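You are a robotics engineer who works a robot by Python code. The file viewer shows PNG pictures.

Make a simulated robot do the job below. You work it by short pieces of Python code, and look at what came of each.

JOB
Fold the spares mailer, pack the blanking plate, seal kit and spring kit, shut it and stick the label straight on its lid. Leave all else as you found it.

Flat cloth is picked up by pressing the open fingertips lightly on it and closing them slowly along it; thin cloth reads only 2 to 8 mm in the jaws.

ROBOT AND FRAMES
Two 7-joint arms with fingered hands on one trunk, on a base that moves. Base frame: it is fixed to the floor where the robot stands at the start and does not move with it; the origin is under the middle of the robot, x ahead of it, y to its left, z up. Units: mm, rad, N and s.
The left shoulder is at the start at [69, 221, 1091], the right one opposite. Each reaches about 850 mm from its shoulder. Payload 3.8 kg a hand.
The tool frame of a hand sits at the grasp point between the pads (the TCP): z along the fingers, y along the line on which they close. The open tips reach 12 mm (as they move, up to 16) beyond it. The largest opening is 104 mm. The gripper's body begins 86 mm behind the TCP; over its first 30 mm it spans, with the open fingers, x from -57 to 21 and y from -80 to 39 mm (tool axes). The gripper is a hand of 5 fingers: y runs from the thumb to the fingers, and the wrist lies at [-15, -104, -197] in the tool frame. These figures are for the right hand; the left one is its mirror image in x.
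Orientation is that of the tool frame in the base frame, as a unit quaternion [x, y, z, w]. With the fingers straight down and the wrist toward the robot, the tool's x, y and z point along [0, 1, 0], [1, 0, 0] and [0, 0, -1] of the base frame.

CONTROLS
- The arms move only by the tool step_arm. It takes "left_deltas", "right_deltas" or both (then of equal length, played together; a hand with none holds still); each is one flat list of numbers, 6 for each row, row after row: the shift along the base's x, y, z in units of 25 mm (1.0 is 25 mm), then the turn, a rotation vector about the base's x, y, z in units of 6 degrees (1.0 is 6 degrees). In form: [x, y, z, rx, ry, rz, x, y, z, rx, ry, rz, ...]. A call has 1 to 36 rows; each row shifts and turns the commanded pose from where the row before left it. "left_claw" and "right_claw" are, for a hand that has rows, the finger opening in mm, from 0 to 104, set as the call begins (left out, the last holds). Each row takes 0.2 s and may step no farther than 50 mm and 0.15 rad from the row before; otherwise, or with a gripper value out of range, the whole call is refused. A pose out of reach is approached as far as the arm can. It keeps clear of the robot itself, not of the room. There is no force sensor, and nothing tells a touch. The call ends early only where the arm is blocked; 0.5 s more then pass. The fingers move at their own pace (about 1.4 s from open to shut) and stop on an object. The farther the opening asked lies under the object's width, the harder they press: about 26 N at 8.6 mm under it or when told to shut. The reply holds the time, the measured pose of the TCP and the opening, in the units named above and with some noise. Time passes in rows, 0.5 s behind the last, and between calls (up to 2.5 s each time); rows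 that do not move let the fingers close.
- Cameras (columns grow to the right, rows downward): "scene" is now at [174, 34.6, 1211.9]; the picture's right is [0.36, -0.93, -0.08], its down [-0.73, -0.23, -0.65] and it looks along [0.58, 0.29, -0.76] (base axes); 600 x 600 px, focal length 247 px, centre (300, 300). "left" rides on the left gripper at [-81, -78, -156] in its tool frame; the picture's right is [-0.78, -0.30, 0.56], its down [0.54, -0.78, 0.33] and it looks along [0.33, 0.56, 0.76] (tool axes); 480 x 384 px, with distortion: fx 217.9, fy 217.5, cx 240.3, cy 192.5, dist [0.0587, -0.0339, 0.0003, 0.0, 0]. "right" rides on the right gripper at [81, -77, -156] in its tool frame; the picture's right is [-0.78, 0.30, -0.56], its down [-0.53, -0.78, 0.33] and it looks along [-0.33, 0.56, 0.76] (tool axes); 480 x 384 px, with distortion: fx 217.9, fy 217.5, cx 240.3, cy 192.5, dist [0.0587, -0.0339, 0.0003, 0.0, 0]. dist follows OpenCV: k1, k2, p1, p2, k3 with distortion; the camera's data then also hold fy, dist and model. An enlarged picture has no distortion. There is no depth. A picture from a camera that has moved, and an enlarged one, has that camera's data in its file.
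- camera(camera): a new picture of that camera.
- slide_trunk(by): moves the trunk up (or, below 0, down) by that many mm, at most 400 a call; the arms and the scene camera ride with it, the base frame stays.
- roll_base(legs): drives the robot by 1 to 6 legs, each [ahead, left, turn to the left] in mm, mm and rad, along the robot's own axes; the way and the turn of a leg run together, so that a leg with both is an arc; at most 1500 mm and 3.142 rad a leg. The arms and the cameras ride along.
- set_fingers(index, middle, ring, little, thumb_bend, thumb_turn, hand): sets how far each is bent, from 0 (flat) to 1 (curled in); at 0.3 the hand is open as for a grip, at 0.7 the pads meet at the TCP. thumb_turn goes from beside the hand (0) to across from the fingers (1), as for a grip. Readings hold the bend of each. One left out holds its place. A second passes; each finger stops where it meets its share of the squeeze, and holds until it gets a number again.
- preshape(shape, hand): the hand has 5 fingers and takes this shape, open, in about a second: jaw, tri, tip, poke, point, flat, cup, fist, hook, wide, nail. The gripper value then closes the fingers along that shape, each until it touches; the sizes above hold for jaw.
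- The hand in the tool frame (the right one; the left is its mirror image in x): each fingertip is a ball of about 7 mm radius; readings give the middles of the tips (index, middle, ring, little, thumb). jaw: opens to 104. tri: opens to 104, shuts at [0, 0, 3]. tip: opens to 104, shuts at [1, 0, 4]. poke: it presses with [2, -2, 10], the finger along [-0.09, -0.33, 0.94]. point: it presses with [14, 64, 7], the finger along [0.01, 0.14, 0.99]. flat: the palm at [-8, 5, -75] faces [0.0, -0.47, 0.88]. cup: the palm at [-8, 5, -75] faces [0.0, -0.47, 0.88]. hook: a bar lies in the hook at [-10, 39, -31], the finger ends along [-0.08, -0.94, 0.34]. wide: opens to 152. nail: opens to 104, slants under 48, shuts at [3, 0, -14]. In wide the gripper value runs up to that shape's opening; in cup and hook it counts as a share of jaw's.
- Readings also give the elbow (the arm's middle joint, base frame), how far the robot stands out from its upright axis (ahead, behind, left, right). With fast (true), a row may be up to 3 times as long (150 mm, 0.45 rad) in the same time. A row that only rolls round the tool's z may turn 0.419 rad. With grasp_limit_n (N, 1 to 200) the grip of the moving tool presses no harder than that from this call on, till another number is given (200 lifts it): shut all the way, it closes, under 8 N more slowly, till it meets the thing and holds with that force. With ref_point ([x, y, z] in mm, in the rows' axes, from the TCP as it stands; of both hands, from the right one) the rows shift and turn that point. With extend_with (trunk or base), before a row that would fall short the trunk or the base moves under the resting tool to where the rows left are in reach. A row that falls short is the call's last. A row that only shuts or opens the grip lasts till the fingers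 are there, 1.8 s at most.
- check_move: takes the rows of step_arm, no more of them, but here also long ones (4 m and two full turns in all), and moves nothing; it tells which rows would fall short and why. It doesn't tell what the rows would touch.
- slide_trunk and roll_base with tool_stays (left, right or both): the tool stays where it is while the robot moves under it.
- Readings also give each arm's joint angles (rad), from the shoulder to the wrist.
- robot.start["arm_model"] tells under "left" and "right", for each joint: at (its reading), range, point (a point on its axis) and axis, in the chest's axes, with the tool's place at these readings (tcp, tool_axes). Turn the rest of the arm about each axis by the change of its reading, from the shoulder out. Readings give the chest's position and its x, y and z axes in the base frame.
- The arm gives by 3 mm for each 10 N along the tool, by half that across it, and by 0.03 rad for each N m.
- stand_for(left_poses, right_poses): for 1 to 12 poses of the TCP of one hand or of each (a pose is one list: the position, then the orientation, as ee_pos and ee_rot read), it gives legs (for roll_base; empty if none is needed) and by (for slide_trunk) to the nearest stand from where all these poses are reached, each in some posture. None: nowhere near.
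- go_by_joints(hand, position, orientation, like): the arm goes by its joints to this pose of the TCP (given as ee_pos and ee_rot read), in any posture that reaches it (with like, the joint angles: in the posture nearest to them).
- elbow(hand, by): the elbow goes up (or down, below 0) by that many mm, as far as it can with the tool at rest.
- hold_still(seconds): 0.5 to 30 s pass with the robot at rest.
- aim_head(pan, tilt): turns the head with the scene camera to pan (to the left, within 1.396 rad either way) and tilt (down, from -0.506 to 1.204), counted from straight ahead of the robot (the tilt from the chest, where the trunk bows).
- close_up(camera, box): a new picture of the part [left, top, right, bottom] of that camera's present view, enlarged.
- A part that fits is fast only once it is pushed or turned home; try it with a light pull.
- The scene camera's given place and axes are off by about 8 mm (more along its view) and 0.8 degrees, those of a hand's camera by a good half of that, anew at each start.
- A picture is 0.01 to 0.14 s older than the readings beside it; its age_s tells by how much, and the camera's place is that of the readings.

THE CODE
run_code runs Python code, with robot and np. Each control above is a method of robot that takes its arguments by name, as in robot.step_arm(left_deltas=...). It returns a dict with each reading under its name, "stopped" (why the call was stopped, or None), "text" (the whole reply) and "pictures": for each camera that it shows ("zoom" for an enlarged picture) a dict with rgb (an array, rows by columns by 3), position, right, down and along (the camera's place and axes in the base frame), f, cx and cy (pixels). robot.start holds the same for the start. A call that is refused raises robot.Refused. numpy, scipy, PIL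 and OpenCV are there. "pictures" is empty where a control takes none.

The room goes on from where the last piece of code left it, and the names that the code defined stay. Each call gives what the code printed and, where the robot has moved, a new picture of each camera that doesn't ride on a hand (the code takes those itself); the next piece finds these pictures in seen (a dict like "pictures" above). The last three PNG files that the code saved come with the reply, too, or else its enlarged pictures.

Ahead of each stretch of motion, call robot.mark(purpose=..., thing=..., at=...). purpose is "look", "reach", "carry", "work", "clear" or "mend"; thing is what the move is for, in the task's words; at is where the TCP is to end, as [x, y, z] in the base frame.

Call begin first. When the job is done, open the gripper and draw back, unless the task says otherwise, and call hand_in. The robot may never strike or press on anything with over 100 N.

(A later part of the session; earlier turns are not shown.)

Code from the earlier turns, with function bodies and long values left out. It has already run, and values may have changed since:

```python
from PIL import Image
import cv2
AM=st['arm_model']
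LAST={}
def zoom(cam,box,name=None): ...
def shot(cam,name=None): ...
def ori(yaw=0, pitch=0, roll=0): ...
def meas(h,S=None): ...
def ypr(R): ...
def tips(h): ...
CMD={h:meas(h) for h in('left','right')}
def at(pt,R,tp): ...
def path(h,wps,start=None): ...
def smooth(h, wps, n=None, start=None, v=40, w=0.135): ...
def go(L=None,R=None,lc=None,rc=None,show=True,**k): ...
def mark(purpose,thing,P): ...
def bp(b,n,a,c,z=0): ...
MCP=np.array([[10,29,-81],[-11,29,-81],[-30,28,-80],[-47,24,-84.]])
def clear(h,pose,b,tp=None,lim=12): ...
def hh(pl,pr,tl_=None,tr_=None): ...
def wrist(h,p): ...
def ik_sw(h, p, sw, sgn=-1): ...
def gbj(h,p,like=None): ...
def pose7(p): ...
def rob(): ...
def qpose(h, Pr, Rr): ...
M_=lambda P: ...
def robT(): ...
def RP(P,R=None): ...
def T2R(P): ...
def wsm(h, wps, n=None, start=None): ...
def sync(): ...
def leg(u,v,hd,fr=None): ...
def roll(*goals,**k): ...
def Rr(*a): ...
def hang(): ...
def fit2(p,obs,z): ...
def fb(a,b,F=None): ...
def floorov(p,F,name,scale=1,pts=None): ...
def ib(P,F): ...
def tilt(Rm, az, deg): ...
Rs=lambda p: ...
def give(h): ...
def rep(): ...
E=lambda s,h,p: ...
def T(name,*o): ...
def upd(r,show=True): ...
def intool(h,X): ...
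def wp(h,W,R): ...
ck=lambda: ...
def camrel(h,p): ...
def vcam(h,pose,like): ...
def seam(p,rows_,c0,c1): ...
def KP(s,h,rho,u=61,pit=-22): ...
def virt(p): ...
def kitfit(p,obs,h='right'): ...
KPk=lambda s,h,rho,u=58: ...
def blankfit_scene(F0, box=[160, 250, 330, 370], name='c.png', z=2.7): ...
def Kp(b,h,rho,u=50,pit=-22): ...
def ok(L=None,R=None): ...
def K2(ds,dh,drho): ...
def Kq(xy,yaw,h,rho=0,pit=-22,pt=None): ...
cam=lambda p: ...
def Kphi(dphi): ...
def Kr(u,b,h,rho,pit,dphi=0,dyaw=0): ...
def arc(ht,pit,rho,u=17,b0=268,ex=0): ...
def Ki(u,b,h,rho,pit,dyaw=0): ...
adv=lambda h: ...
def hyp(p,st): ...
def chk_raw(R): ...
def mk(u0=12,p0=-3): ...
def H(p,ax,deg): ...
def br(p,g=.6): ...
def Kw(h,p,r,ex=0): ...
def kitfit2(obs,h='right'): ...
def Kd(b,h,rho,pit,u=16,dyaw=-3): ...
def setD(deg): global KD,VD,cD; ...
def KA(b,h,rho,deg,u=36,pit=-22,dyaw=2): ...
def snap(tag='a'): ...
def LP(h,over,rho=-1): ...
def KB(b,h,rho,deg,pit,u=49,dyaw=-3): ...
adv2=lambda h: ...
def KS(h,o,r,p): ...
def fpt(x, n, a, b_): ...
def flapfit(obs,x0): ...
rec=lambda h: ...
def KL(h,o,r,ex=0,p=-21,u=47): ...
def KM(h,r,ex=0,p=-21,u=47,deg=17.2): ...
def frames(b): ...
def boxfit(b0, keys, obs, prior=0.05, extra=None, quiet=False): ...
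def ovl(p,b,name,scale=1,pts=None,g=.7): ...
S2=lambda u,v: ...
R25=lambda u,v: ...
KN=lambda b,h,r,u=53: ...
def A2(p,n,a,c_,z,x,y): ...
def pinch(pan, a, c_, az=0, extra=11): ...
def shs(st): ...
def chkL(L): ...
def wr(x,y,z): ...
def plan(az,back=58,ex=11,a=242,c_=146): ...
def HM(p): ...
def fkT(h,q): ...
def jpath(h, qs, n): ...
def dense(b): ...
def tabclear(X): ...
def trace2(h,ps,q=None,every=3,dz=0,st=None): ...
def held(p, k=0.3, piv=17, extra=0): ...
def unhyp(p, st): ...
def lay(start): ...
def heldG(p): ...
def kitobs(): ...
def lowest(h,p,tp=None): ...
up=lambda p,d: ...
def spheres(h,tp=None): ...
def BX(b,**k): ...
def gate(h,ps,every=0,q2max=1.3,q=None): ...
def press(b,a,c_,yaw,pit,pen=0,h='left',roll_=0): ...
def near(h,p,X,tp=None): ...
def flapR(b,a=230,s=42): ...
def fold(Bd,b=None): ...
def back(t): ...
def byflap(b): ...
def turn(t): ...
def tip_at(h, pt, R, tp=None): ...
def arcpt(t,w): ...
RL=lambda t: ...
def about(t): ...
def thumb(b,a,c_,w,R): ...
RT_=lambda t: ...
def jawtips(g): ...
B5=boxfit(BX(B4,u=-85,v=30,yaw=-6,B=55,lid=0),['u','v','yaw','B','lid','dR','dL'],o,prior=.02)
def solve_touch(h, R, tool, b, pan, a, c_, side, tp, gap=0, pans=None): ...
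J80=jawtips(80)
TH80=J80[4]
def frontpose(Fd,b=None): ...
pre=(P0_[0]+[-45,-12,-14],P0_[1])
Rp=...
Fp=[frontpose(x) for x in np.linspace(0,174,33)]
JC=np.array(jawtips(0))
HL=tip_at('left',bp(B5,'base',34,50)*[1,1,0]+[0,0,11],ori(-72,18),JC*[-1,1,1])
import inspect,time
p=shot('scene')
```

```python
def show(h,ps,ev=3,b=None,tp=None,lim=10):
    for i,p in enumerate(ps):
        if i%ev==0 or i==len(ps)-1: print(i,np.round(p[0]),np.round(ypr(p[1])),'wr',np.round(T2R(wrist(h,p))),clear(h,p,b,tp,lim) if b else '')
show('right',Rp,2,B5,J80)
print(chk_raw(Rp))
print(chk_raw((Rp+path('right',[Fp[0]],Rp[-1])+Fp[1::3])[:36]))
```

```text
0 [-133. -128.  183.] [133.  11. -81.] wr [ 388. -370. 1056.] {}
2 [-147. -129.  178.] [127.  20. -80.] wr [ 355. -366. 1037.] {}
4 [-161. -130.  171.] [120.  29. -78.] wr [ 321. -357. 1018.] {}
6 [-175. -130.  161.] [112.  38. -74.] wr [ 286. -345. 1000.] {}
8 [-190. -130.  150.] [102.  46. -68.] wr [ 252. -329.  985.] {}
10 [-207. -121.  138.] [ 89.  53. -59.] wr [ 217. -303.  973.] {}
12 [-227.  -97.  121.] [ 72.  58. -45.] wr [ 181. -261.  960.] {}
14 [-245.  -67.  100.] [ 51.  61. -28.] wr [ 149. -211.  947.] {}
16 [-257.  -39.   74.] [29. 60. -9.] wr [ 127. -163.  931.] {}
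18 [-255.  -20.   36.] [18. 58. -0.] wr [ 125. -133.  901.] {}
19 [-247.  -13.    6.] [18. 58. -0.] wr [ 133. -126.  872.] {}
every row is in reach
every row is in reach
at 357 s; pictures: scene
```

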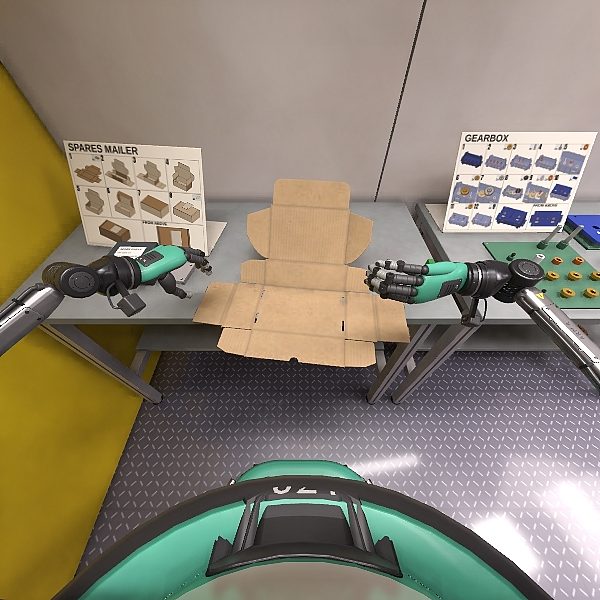

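```python
def frontpose(Fd,b=None):
    b=BX(b or B5,F=Fd);pit=np.interp(Fd,[0,40,90,135,175],[54,50,45,35,28]);rad=np.interp(Fd,[0,30,175],[58,55,56])
    return solve_touch('right',ori(np.interp(Fd,[0,90],[30,12]),pit),TH80,b,'F',-76-rad,-45,-1,J80)
Fs=list(np.arange(0,175,12.4))
Fs[-1]=174
Fp=[frontpose(x) for x in Fs]
R_=ori(34,52)
pre=at(bp(B5,'F',-172,-55,-16),R_,TH80)
pre0=at(bp(B5,'F',-180,-70,25),ori(42,54,-8),TH80)
mid=(np.array([-195,-125,140.]),ori(95,45,-60))
Rp=smooth('right',[mid,pre0,pre,up(Fp[0],-5)])
show('right',Rp,2,B5,J80,14)
q,bad=gate('right',Rp+Fp,4)
for x,p in zip(Fs,Fp): print(round(x),np.round(p[0]),clear('right',p,BX(B5,F=x),J80,8),hh(HL,p,JC,J80))
Lp=smooth('left',[(HL[0]+[-12,60,70],ori(-62,19)),up(HL,30),up(HL,2)],n=len(Rp))
show('left',Lp,3,B5,JC,14)
gate('left',Lp,6)
ok(Lp,Rp)
```

```text
0 [-135. -127.  182.] [131.  13. -80.] wr [ 382. -368. 1055.] {}
2 [-154. -127.  172.] [122.  25. -77.] wr [ 335. -358. 1032.] {}
4 [-174. -126.  157.] [110.  36. -70.] wr [ 288. -341. 1011.] {}
6 [-196. -125.  139.] [ 94.  45. -59.] wr [ 241. -321.  994.] {}
8 [-225.  -81.  116.] [ 75.  53. -41.] wr [ 200. -265.  980.] {}
10 [-250.  -14.   82.] [ 51.  55. -17.] wr [ 167. -187.  958.] {}
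12 [-237.   12.   22.] [34. 52. -0.] wr [ 175. -152.  910.] {}
13 [-200.   15.    6.] [30. 54. -0.] wr [ 203. -138.  887.] {'F': ('thumb', 2.2)}
   0 [  8.  82. -18. 176. -77. 113.  31.] elbow [-529. -400.  214.] wd [442.]
   4 [-33.  75.  -2. 199. -63.  78.  46.] elbow [-616. -390.  207.] wd [387.]
   8 [-60.  59. -10. 218. -58.  43.  56.] elbow [-687. -351.  202.] wd [340.]
   12 [-52.  27. -37. 197. -57.  25.  57.] elbow [-694. -258.  161.] wd [394.]
   16 [-48.  14. -38. 201. -60.   8.  52.] elbow [-686. -220.  150.] wd [383.]
   20 [-40.   4. -42. 211. -63. -26.  49.] elbow [-666. -191.  140.] wd [359.]
   24 [-15.   7. -45. 202. -45. -57.  43.] elbow [-594. -197.  124.] wd [381.]
   28 [  3.   7. -45. 183. -30. -69.  39.] elbow [-542. -199.  124.] wd [426.]
right end q [  3.   7. -45. 183. -30. -69.  39.] bad []
0 [-200.   15.   11.] {'F': ('thumb', 0.1)} ('index', 'ringtip', 109)
12 [-201.   15.   32.] {'F': ('thumb', 0.0)} ('index', 'middletip', 107)
25 [-196.   14.   50.] {'F': ('thumb', 0.1)} ('index', 'middletip', 102)
37 [-189.   12.   65.] {'F': ('thumb', 0.2)} ('palm', 'indextip', 94)
50 [-180.   11.   75.] {'F': ('thumbtip', 0.0)} ('palm', 'indextip', 86)
62 [-170.    9.   83.] {'F': ('thumbtip', 0.1)} ('palm', 'indextip', 79)
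74 [-158.    6.   89.] {'F': ('thumbtip', 0.0)} ('index', 'indextip', 72)
87 [-146.    4.   92.] {'F': ('thumbtip', 0.0)} ('index', 'indextip', 65)
99 [-132.    3.   92.] {'F': ('thumbtip', 0.0)} ('index', 'indextip', 56)
112 [-119.    2.   89.] {'F': ('thumbtip', 0.1)} ('index', 'indextip', 47)
124 [-106.    1.   83.] {'F': ('thumbtip', 0.0)} ('index', 'indextip', 40)
136 [-94.  -0.  75.] {'F': ('thumbtip', 0.0)} ('index', 'indextip', 35)
149 [-84.  -1.  65.] {'F': ('thumbtip', 0.0)} ('index', 'indextip', 33)
161 [-76.  -2.  54.] {'F': ('thumbtip', 0.0)} ('index', 'indextip', 32)
174 [-71.  -2.  41.] {'base': ('thumbtip', 5.9), 'F': ('thumbtip', 0.0)} ('index', 'index', 33)
0 [-85. 253. 114.] [-39.  22.   0.] wr [ 378.  340. 1109.] {}
3 [-74. 203. 106.] [-49.  20.   0.] wr [ 413.  308. 1104.] {}
6 [-64. 157.  92.] [-58.  19.   0.] wr [ 449.  274. 1093.] {}
9 [-53. 106.  72.] [-66.  19.   0.] wr [ 482.  231. 1076.] {}
12 [-48.  80.  37.] [-72.  18.   0.] wr [ 503.  207. 1042.] {}
13 [-48.  80.  18.] [-72.  18.   0.] wr [ 503.  207. 1023.] {'base': ('thumbtip', 2.9), 'table': ('thumbtip', 5.5)}
   0 [ 15.  96. -26. 192. 128. -68. -38.] elbow [-517.  486.  246.] wd [406.]
   6 [ 48.  70. -52. 166. 141. -90. -74.] elbow [-441.  428.  217.] wd [464.]
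   12 [  65.   44.  -66.  129.  147. -100. -106.] elbow [-389.  358.  206.] wd [531.]
   13 [  64.   42.  -66.  124.  148.  -98. -111.] elbow [-390.  353.  203.] wd [539.]
left end q [  64.   42.  -66.  124.  148.  -98. -111.] bad []
check 14 rows: every row is in reach
left fingertips at the last pose, as now bent (base frame): [[607.0, -6.0, 873.0], [621.0, 4.0, 873.0], [634.0, 14.0, 877.0], [645.0, 26.0, 889.0], [574.0, 47.0, 854.0]]
right fingertips at the last pose, as now bent (base frame): [[483.0, -65.0, 883.0], [496.0, -76.0, 883.0], [506.0, -88.0, 885.0], [512.0, -105.0, 895.0], [458.0, -103.0, 823.0]]
at 357 s; pictures: scene
```

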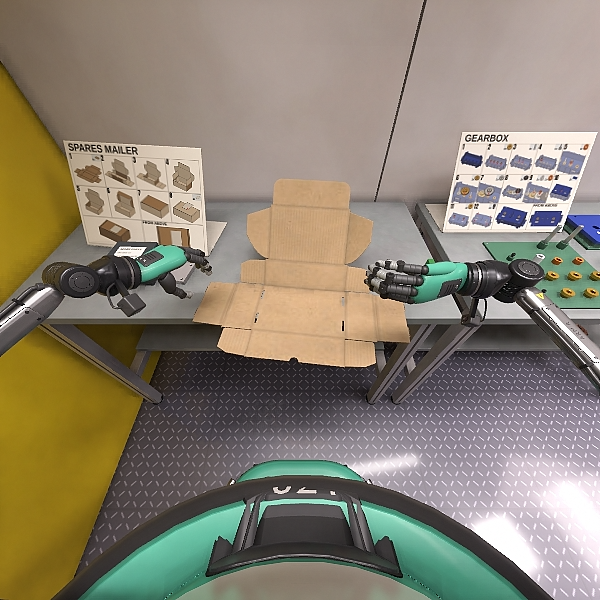

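```python
mark('reach','spares mailer, front wall',Rp[-1][0])
go(Lp+[up(HL,-2),up(HL,-5)],Rp,lc=0,rc=80)
print(tips('left').round(1));print(tips('right').round(1))
pr=shot('right');pl=shot('left')
ovl(pr,B5,'o1.png',2,tips('right'));ovl(pl,B5,'o2.png',2,tips('left'))
```

```text
t 361.5 stopped None
  left [-47.9  80.2  14.7] [-71.9  18.4  -0.1] err [0.1 0.1 3.4] grip 0.0 elbow [-393.  350.  201.] q [  63   40  -64  122  148  -99 -113]
  right [-201.1   14.     5.9] [30.3 54.1  0. ] err [-0.9 -1.3  0.2] grip 78.1 elbow [-671. -231.  145.] q [-43  17 -35 182 -53  29  50]
[[-52.9  73.8  12.2]
 [-38.5  79.8  12.5]
 [-20.4  85.2  14.7]
 [ -6.2  90.8  27.1]
 [-47.7  79.8  13.9]]
[[-177.6   35.    40.8]
 [-168.9   19.8   41.4]
 [-162.3    5.2   44.9]
 [-165.9  -13.5   51.3]
 [-223.4    1.4  -34.7]]
at 361 s; pictures: scene, o1.png, o2.png
```

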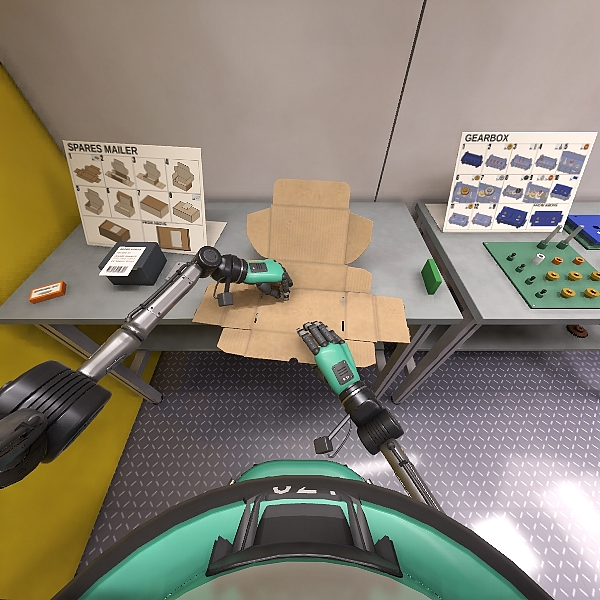

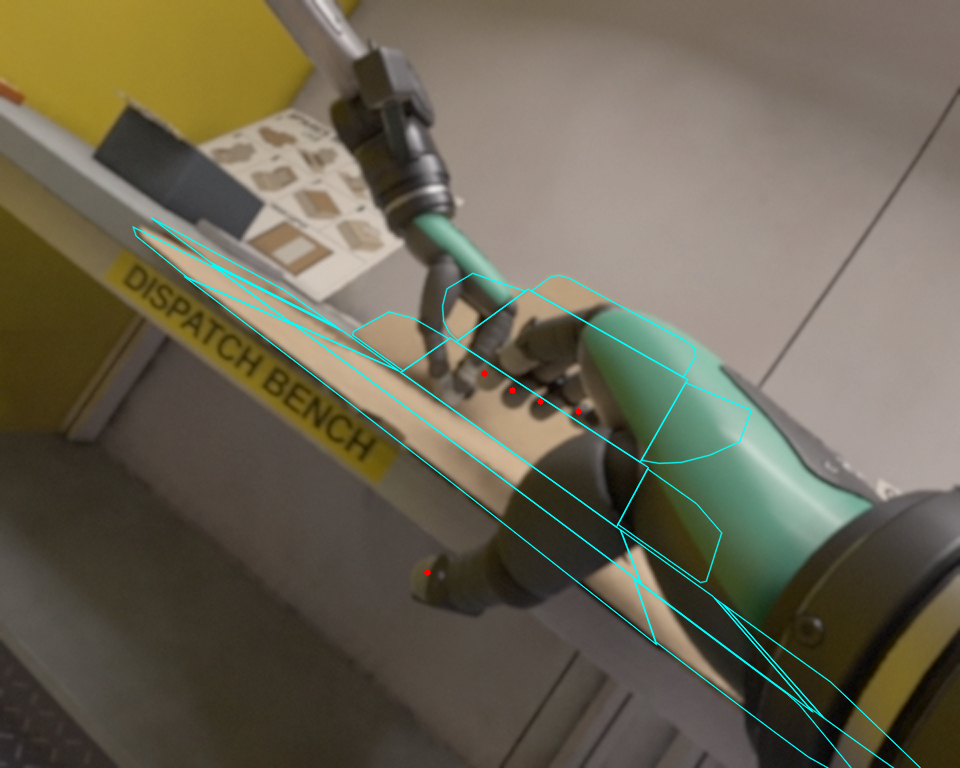

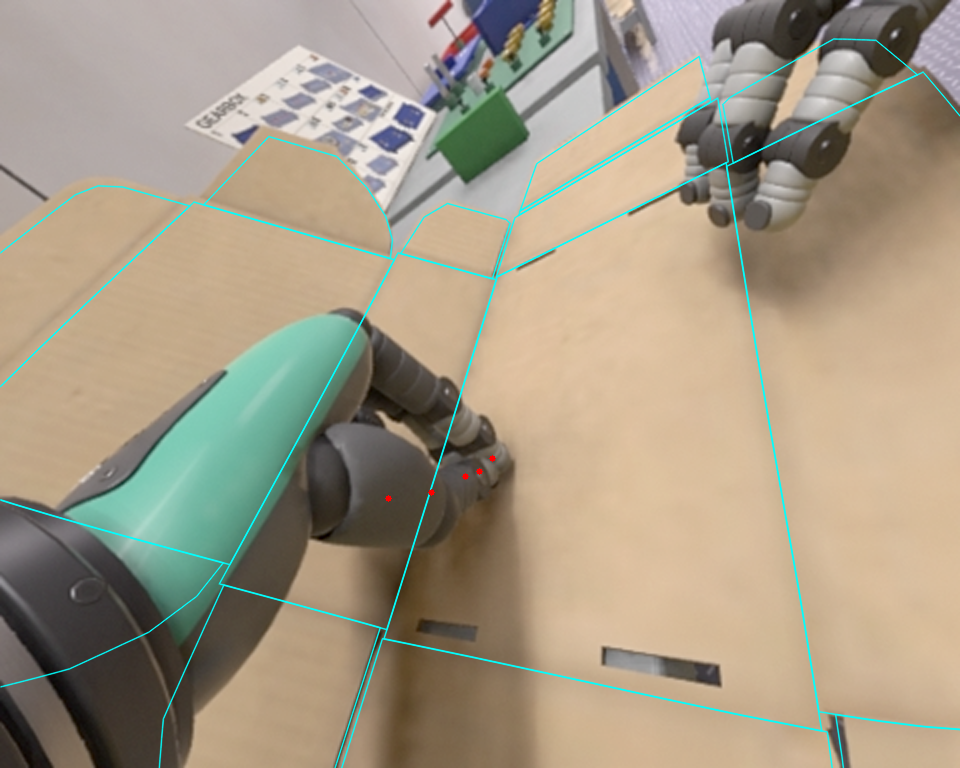

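```python
mark('work','spares mailer, front wall',Fp[-1][0])
go(None,Fp[:10])
pl=shot('left');ps=shot('scene')
ovl(pl,BX(B5,F=Fs[9]),'o2.png',2,tips('right'))
zz=zoom('scene',[170,170,430,430]);ovl(zz,BX(B5,F=Fs[9]),'o1.png',1.5,tips('right'))
```

```text
t 364.0 stopped None
  left [-43.5  77.9  21.2] [-71.7  19.    0.2] err [ 4.5 -2.1  9.9] grip 0.0 elbow [-392.  345.  202.] q [  64   40  -64  122  148  -99 -113]
  right [-121.6   -3.2   88. ] [12.3 39.7 -0.5] err [-2.8 -4.8 -0.9] grip 81.3 elbow [-607. -213.  124.] q [-19  13 -48 207 -55 -55  55]
at 364 s; pictures: scene, o2.png, o1.png
```

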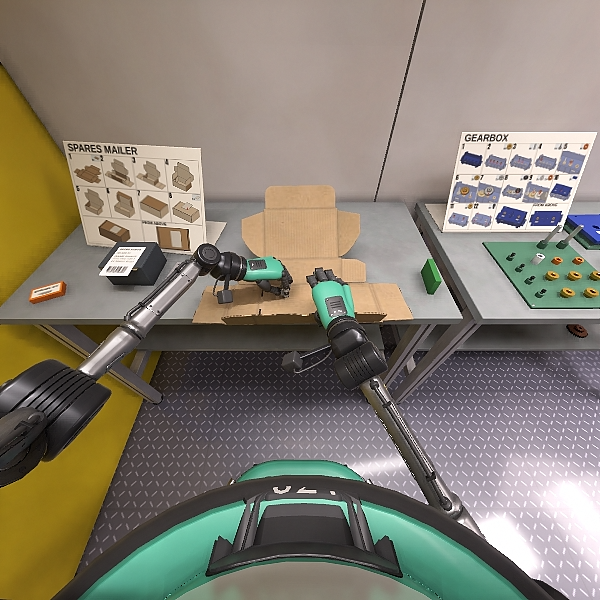

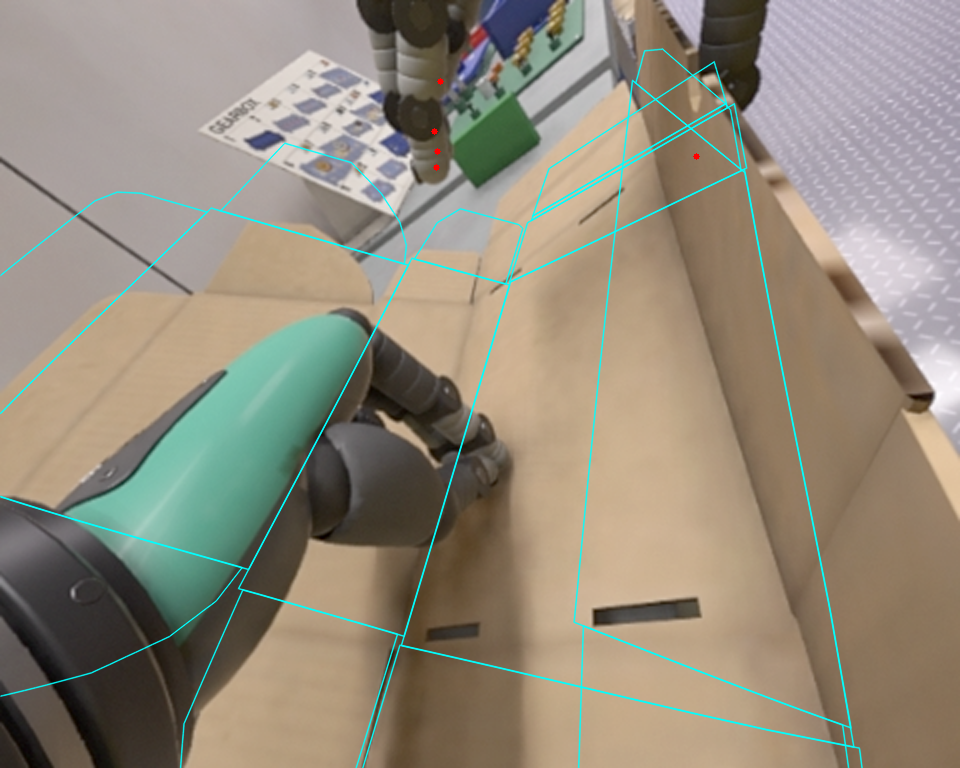

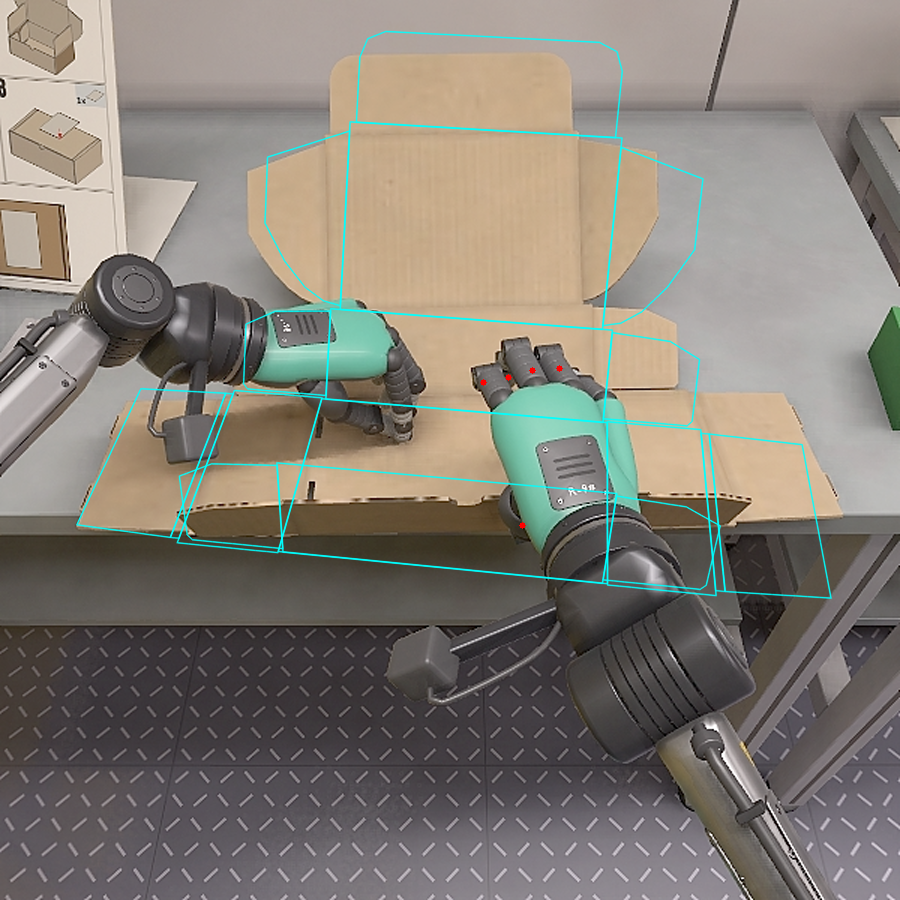

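```python
zz=zoom('scene',[170,170,430,430]);Image.fromarray(cv2.resize(br(zz,.8)['rgb'],None,fx=2,fy=2,interpolation=cv2.INTER_CUBIC)).save('o1.png')
pr=shot('right');Image.fromarray(cv2.resize(br(pr,.7)['rgb'],None,fx=2,fy=2,interpolation=cv2.INTER_CUBIC)).save('o2.png')
pl=shot('left');Image.fromarray(cv2.resize(br(pl,.7)['rgb'],None,fx=2,fy=2,interpolation=cv2.INTER_CUBIC)).save('o3.png')
print(tips('left').round(1));print(tips('right').round(1));print(LAST['right_bend'],LAST['right_fingertips'])
```

```text
[[-48.   69.2  17.4]
 [-34.4  77.2  19.4]
 [-16.   83.   21.3]
 [ -2.   88.9  33.8]
 [-43.   76.2  21. ]]
[[ -85.2   11.1  114.1]
 [ -81.5   -6.   114.9]
 [ -79.   -21.7  118.7]
 [ -86.7  -38.8  128.6]
 [-158.7  -15.1   52.4]]
[0.39, 0.4, 0.39, 0.41, 0.37, 1.0] [[6.3, 46.4, 4.5], [-11.2, 46.8, 4.0], [-27.1, 48.6, 0.6], [-42.3, 46.3, -14.0], [-3.7, -52.6, 2.7]]
at 364 s; pictures: o1.png, o2.png, o3.png
```

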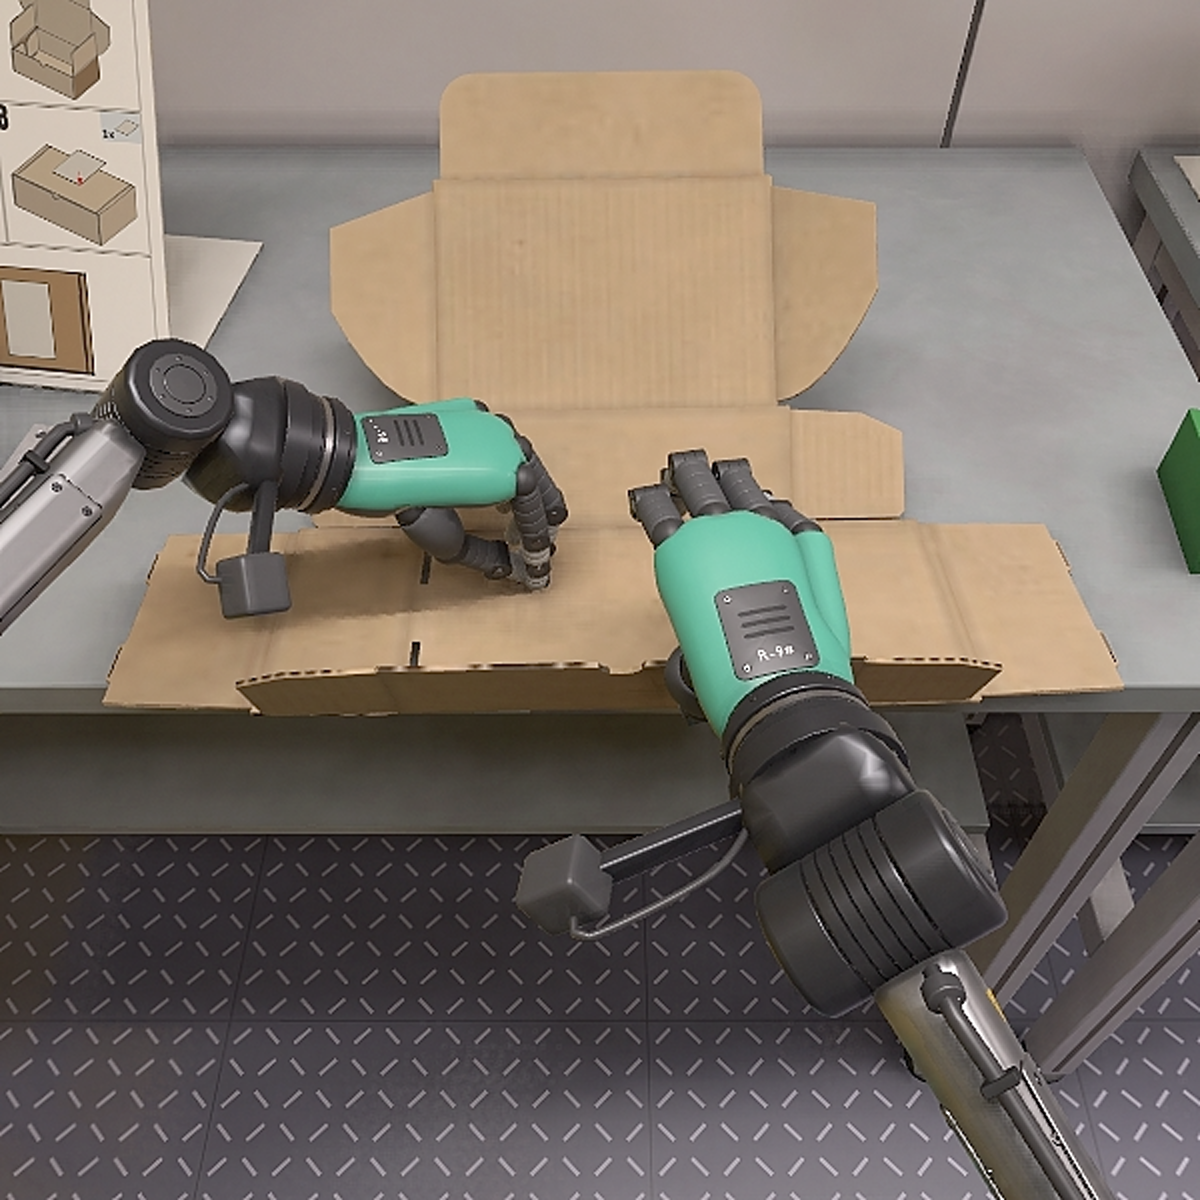

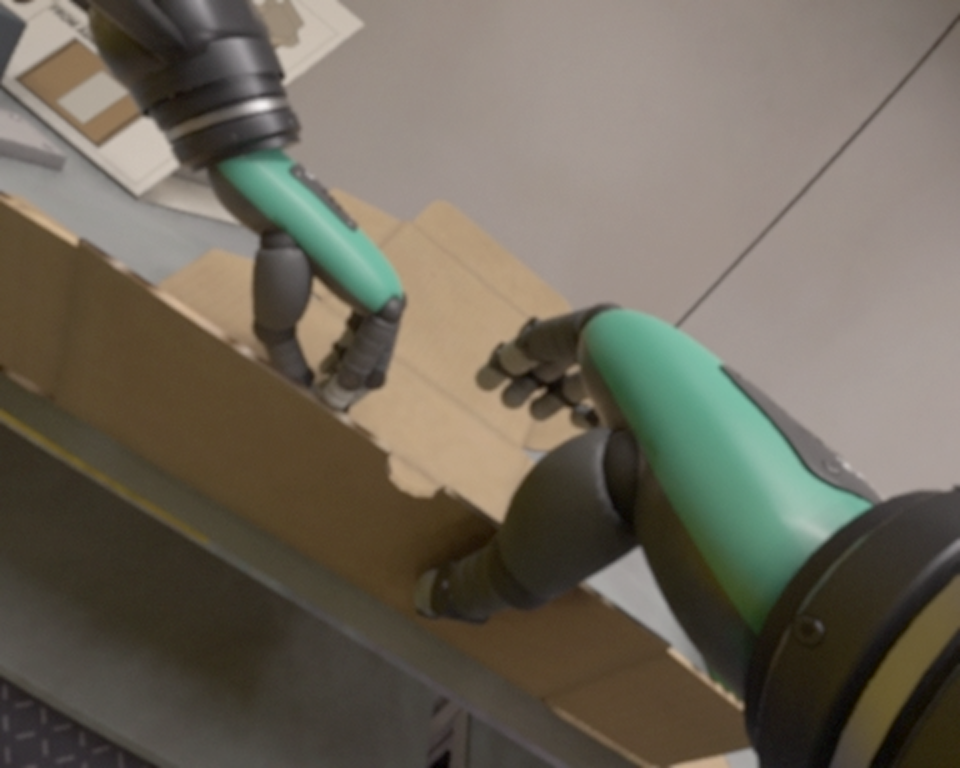

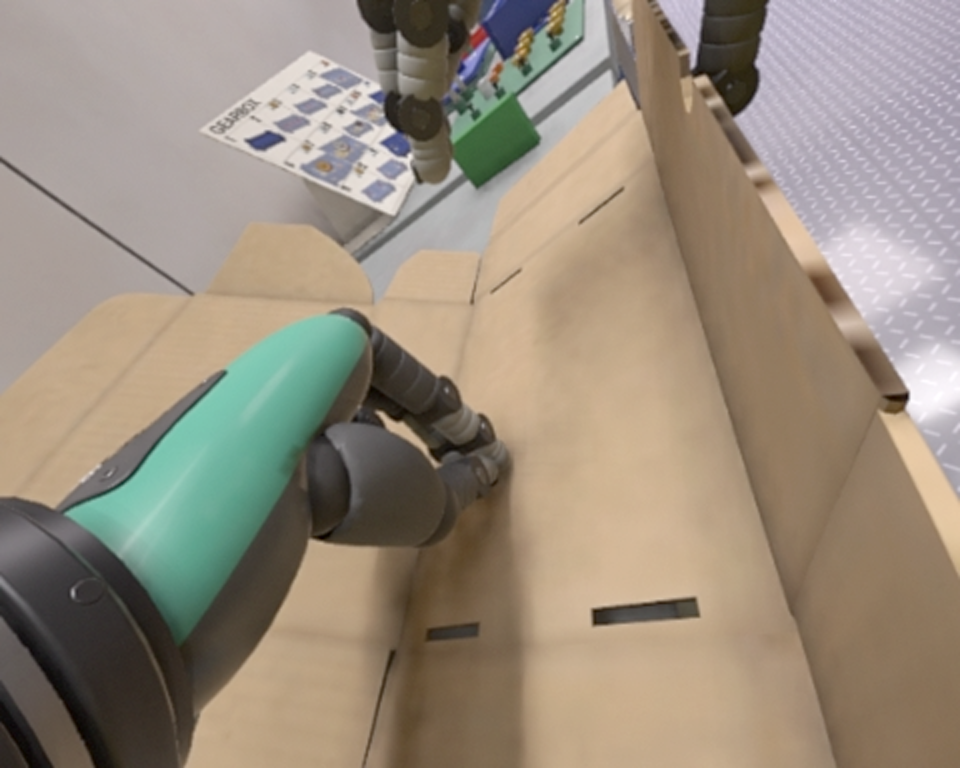

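```python
o=[]
A2(zz,'iL',-70,274,0,105,703);A2(zz,'iL',70,274,0,168,535);A2(zz,'iR',-70,-274,0,1122,688);A2(zz,'iR',70,-274,0,1045,525)
A2(zz,'lid',299,107.5,0,435,180);A2(zz,'lid',299,-107.5,0,771,177);A2(zz,'lid',151,-107.5,0,778,405)
A2(zz,'base',-40,112,0,415,654);A2(zz,'base',40,112,0,426,569)
A2(zz,'eFL',-133,186.5,0,238,684);A2(zz,'eFR',-133,-186.5,0,1000,667);A2(zz,'F',-151,0,0,624,666)
A2(pl,'base',-40,112,0,645,611);A2(pl,'base',40,112,0,453,632);A2(pl,'base',-40,-112,0,601,205);A2(pl,'base',40,-112,0,506,281);A2(pl,'F',-151,115.5,0,897,402)
A2(pr,'F',-151,115.5,0,80,243);A2(pr,'F',-151,-115.5,0,668,648)
B6=boxfit(BX(B5,F=70),['u','v','yaw','tilt','roll','w','F','B'],o)
ovl(zz,B6,'o1.png',1.5,tips('right'));ovl(pl,B6,'o2.png',2);ovl(pr,B6,'o3.png',2)
print(clear('right',meas('right'),B6),clear('left',meas('left'),B6))
f=frames(B6);print(np.linalg.inv(f['F'])@np.r_[tips('right')[4],1],(np.linalg.inv(f['base'])@np.c_[tips('left'),np.ones(5)].T).T)
```

```text
{'u': -67.9, 'v': 25.4, 'yaw': 1.7, 'tilt': 6.9, 'roll': 0.3, 'w': 3.3, 'F': 64.4, 'B': 42.7}
res [3.5 2.1 1.1 0.9 0.2 0.4 0.7 4.4 1.5 0.5 1.8 0.3 1.7 0.7 3.2 1.3 0.7 2.7 0.8]
{'F': ('thumbtip', -2.5)} {'base': ('indextip', -1.3), 'table': ('indextip', 10.1)}
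[-110.7  -37.7   -6.2    1. ] [[19.9 43.2  7.2  1. ]
 [33.3 50.8 10.8  1. ]
 [51.5 56.2 14.9  1. ]
 [64.1 61.7 28.9  1. ]
 [24.5 50.2 11.3  1. ]]
at 364 s; pictures: o1.png, o2.png, o3.png
```

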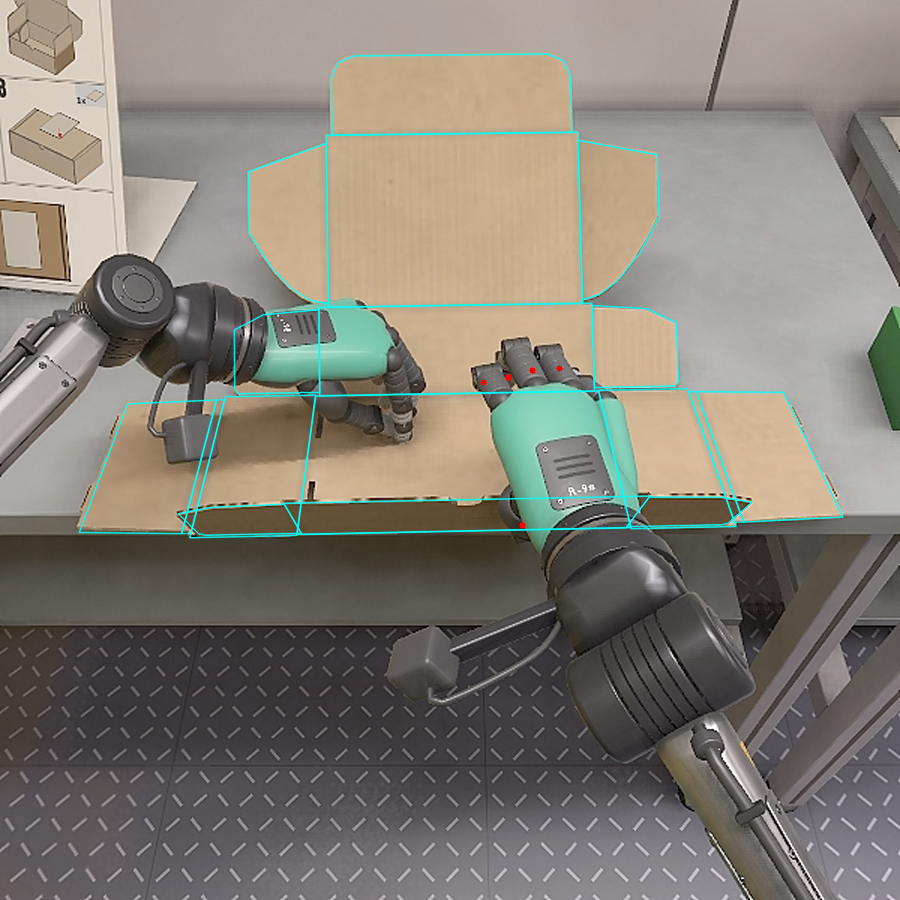

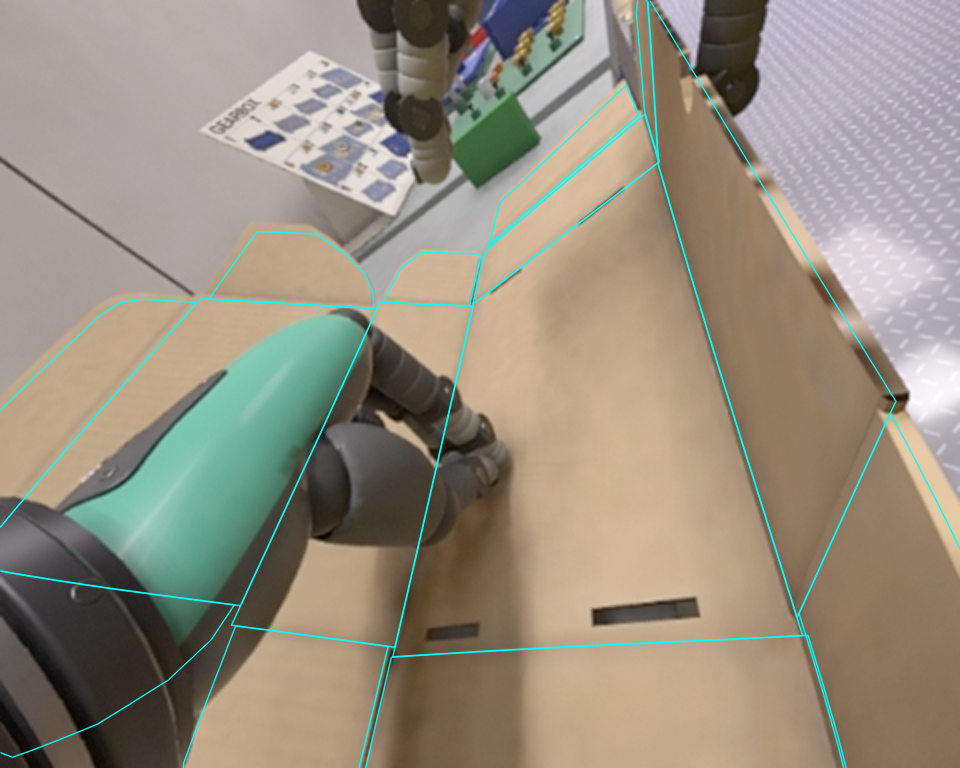

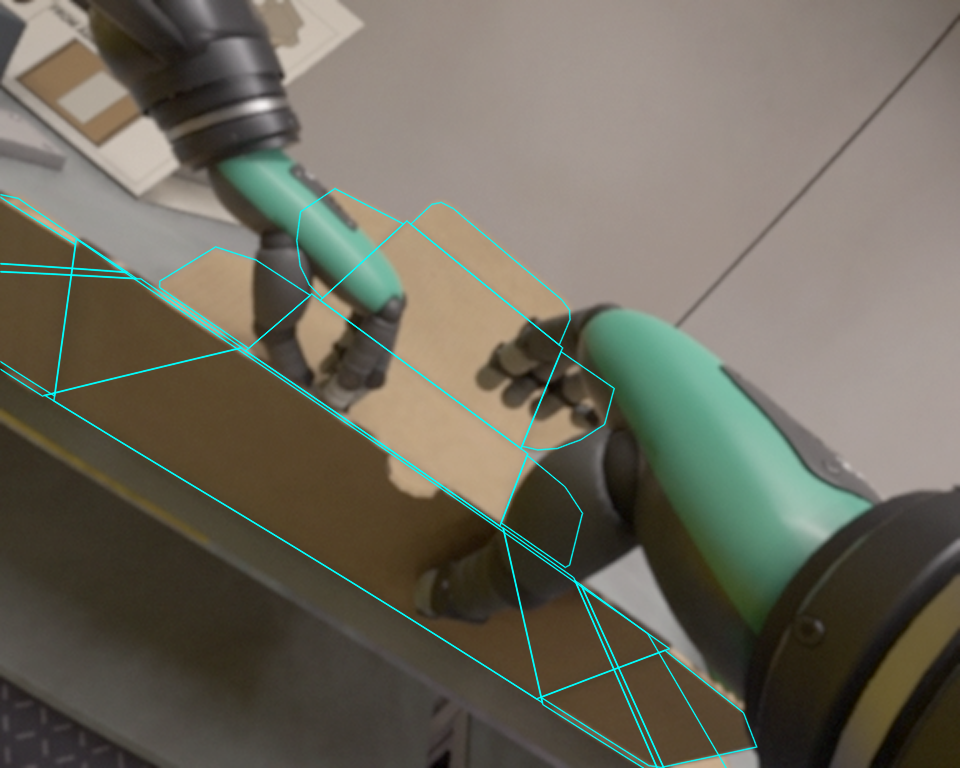

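```python
B6f=BX(B6,tilt=0,roll=0,w=1.35,u=B6['u']-.5,B=46)
def frontpose(Fd,b):
    b=BX(b,F=Fd);pit=np.interp(Fd,[55,90,135,175],[40,38,32,26]);rad=np.interp(Fd,[55,100,175],[64,64,60])
    return solve_touch('right',ori(12,pit),TH80,b,'F',-76-rad,-38,-1,J80)
Fs=[58,68,80,92,104,116,128,140,152,164,175]
Fp=[frontpose(x,B6f) for x in Fs]
print(meas('right')[0],CMD['right'][0])
for x,p in zip(Fs,Fp): print(round(x),np.round(p[0]),np.round(p[0]+p[1]@TH80),clear('right',p,BX(B6f,F=x),J80,8),hh(up(HL,-2),p,JC,J80),clear('left',up(HL,-2),BX(B6f,F=x),JC,20).get('F'))
gate('right',path('right',[Fp[0]])+Fp[1:],3)
ok(None,path('right',[Fp[0]])+Fp[1:])
```

```text
[-121.6   -3.2   88. ] [-118.8    1.5   88.9]
58 [-150.   -9.   83.] [-185.  -16.   51.] {'F': ('thumbtip', 0.0)} ('index', 'indextip', 72) None
68 [-140.   -8.   90.] [-175.  -16.   57.] {'F': ('thumbtip', 0.0)} ('index', 'indextip', 67) None
80 [-128.   -8.   95.] [-163.  -15.   63.] {'F': ('thumbtip', 0.0)} ('index', 'indextip', 61) None
92 [-114.   -7.   97.] [-150.  -15.   66.] {'F': ('thumbtip', 0.0)} ('index', 'indextip', 56) None
104 [-100.   -7.   95.] [-136.  -15.   65.] {'F': ('thumbtip', 0.0)} ('index', 'indextip', 51) None
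116 [-86.  -6.  91.] [-123.  -14.   62.] {'F': ('thumbtip', 0.0)} ('index', 'indextip', 48) None
128 [-73.  -6.  84.] [-112.  -14.   56.] {'F': ('thumbtip', 0.0)} ('index', 'indextip', 46) None
140 [-62.  -5.  75.] [-101.  -14.   48.] {'F': ('thumbtip', 0.1)} ('middle', 'indextip', 46) ('thumb', 15.4)
152 [-53.  -5.  63.] [-93. -13.  38.] {'F': ('thumbtip', 0.1)} ('ring', 'indextip', 43) ('thumb', 9.6)
164 [-47.  -5.  51.] [-87. -13.  26.] {'F': ('thumbtip', 0.1)} ('ring', 'indextip', 40) ('thumb', 8.1)
175 [-43.  -4.  38.] [-84. -13.  15.] {'base': ('thumbtip', 5.2), 'F': ('thumbtip', 0.0), 'table': ('thumbtip', 7.8)} ('ring', 'index', 40) ('thumb', 10.9)
   0 [-30.  14. -47. 213. -60. -50.  57.] elbow [-639. -218.  133.] wd [354.]
   3 [-13.  16. -49. 208. -46. -63.  52.] elbow [-591. -223.  125.] wd [366.]
   6 [  4.  15. -49. 194. -33. -72.  48.] elbow [-541. -221.  125.] wd [401.]
   9 [ 15.  13. -49. 177. -25. -74.  46.] elbow [-509. -215.  129.] wd [440.]
   10 [ 17.  12. -50. 172. -24. -74.  45.] elbow [-503. -213.  131.] wd [450.]
right end q [ 17.  12. -50. 172. -24. -74.  45.] bad []
check 11 rows: every row is in reach
right fingertips at the last pose, as now bent (base frame): [[661.0, -27.0, 905.0], [670.0, -42.0, 905.0], [677.0, -56.0, 908.0], [679.0, -73.0, 921.0], [589.0, -81.0, 864.0]]
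at 364 s; pictures: scene
```

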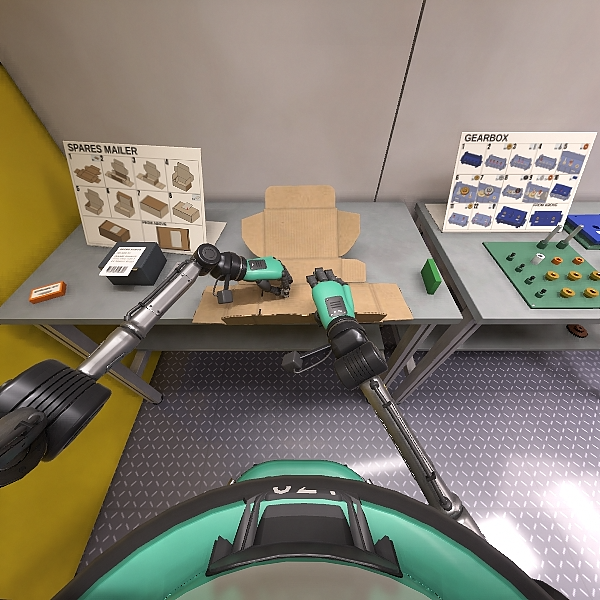

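```python
mark('work','spares mailer, front wall',Fp[-1][0])
Rr=path('right',[(Fp[0][0],Fp[0][1],3)])+Fp[1:4]
go([up(HL,-6),up(HL,-7),up(HL,-8)],Rr)
pl=shot('left');zz=zoom('scene',[170,170,430,430])
bb=BX(B6f,F=92)
ovl(zz,bb,'o1.png',1.5,tips('right'));ovl(pl,bb,'o2.png',2)
print(tips('right')[4],LAST['right_fingertips'][4])
```

```text
t 365.8 stopped None
  left [-44.9  79.5  15.6] [-71.9  19.    0.1] err [ 3.1 -0.6  7.3] grip 0.0 elbow [-392.  347.  203.] q [  64   39  -64  121  148  -98 -115]
  right [-115.5   -9.2   95.8] [11.8 37.6  0. ] err [-1.5 -1.8 -1. ] grip 79.0 elbow [-579. -241.  126.] q [-10  23 -53 209 -49 -67  62]
[-152.4  -16.7   62.4] [0.2, -50.2, 3.5]
at 366 s; pictures: scene, o1.png, o2.png
```

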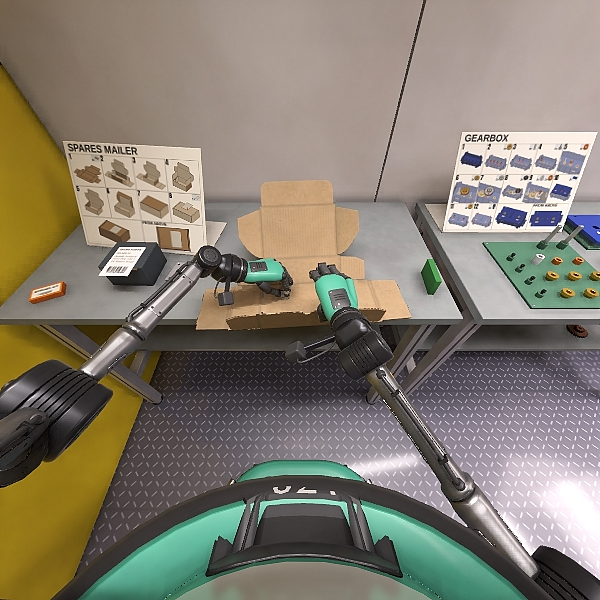

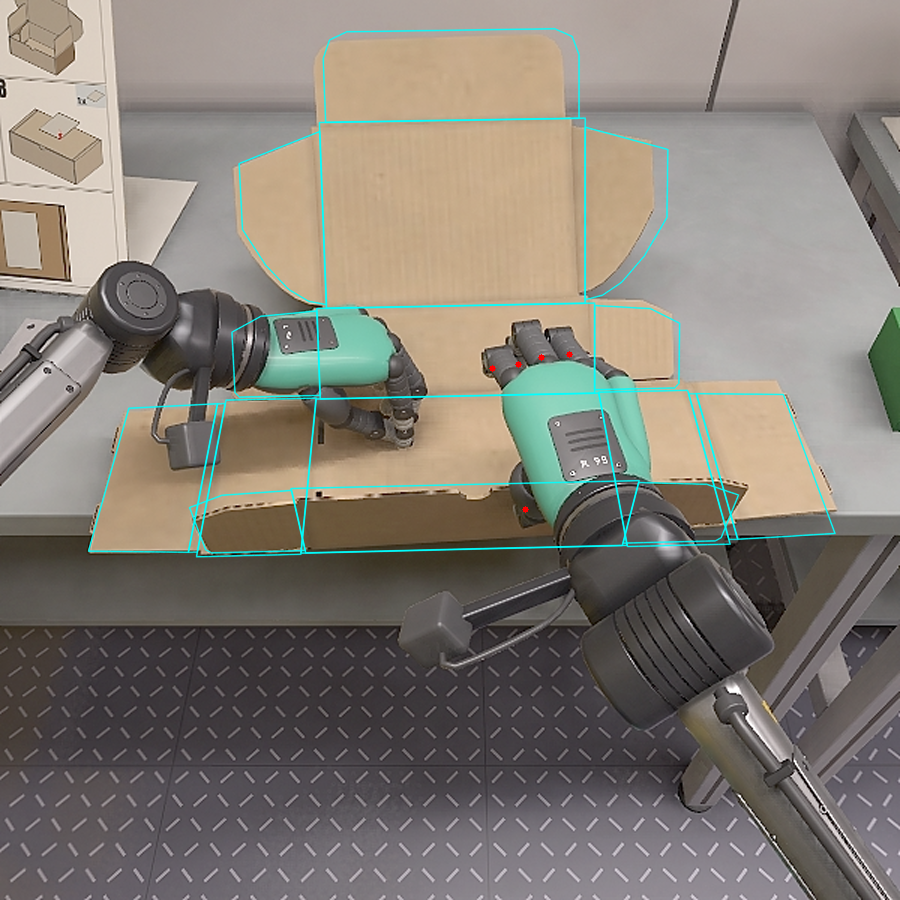

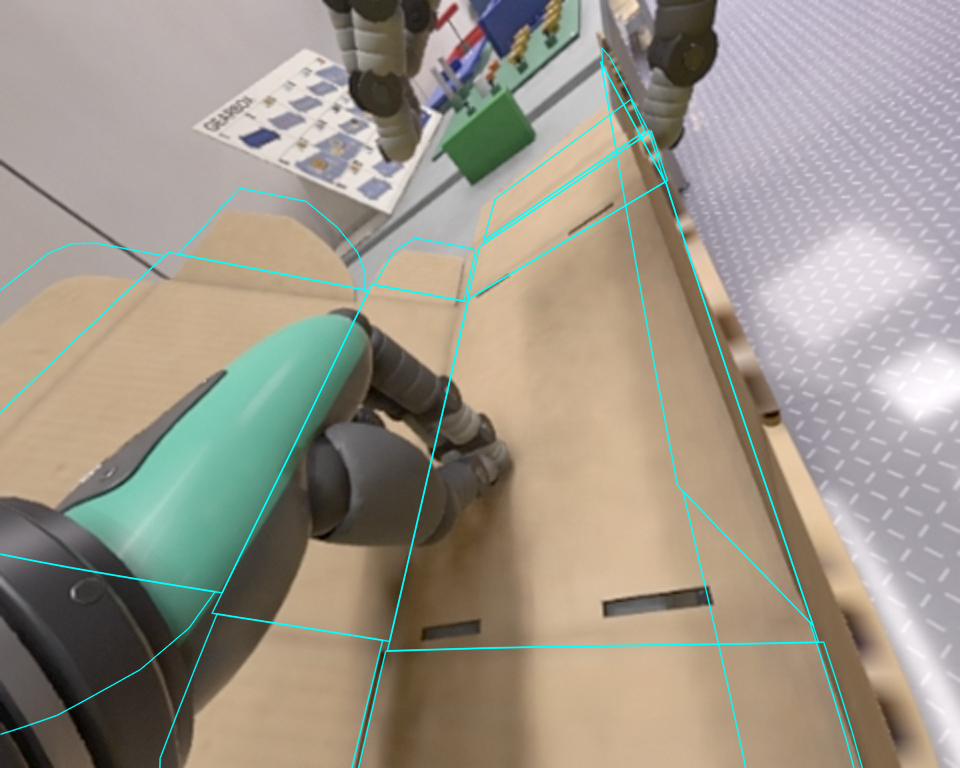

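```python
def A15(p,n,a,c_,z,x,y): o.append((p,n,a,c_,z,x/1.5,y/1.5))
o=[]
A15(zz,'iL',-70,274,0,90,552);A15(zz,'iL',70,274,0,128,410);A15(zz,'iR',-70,-274,0,836,510);A15(zz,'iR',70,-274,0,778,381)
A15(zz,'lid',299,107.5,0,312,127);A15(zz,'lid',299,-107.5,0,573,118);A15(zz,'dR',268,-173.5,0,653,141);A15(zz,'dL',268,173.5,0,234,169)
A15(zz,'base',40,112,0,321,433);A15(zz,'F',-151,0,0,479,492);A15(zz,'eFR',-133,-186.5,0,747,487);A15(zz,'eFL',-133,186.5,0,194,517)
A2(pl,'base',-40,112,0,657,602);A2(pl,'base',40,112,0,451,630);A2(pl,'base',-40,-112,0,591,218);A2(pl,'base',40,-112,0,493,285);A2(pl,'F',-151,115.5,0,770,417)
B7=boxfit(BX(B6f,F=88),['u','v','yaw','tilt','roll','w','F','B'],o)
ovl(zz,B7,'o1.png',1.5,tips('right'));ovl(pl,B7,'o2.png',2)
print(clear('right',meas('right'),B7),clear('left',meas('left'),B7))
def loc(b,pan,X): X=np.atleast_2d(X);return (np.linalg.inv(frames(b)[pan])@np.c_[X,np.ones(len(X))].T).T[:,:3]
print(loc(B7,'F',tips('right')[4]),loc(B7,'base',tips('left')))
```

```text
{'u': -64.1, 'v': 24.2, 'yaw': 3.7, 'tilt': 2.5, 'roll': -0.3, 'w': 1.8, 'F': 78.1, 'B': 44.9}
res [1.  2.8 1.4 0.3 0.3 1.3 1.2 0.3 1.9 4.3 1.1 2.9 3.5 1.4 0.8 0.4 0.3]
{'F': ('thumbtip', -2.8)} {'base': ('indextip', -0.8), 'table': ('indextip', 4.5)}
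[[-131.5  -35.4   -5.9]] [[17.3 45.4  7.7]
 [31.3 52.5 10.3]
 [49.9 57.  13. ]
 [63.8 61.8 26.1]
 [22.6 52.1 11.5]]
at 366 s; pictures: o1.png, o2.png
```

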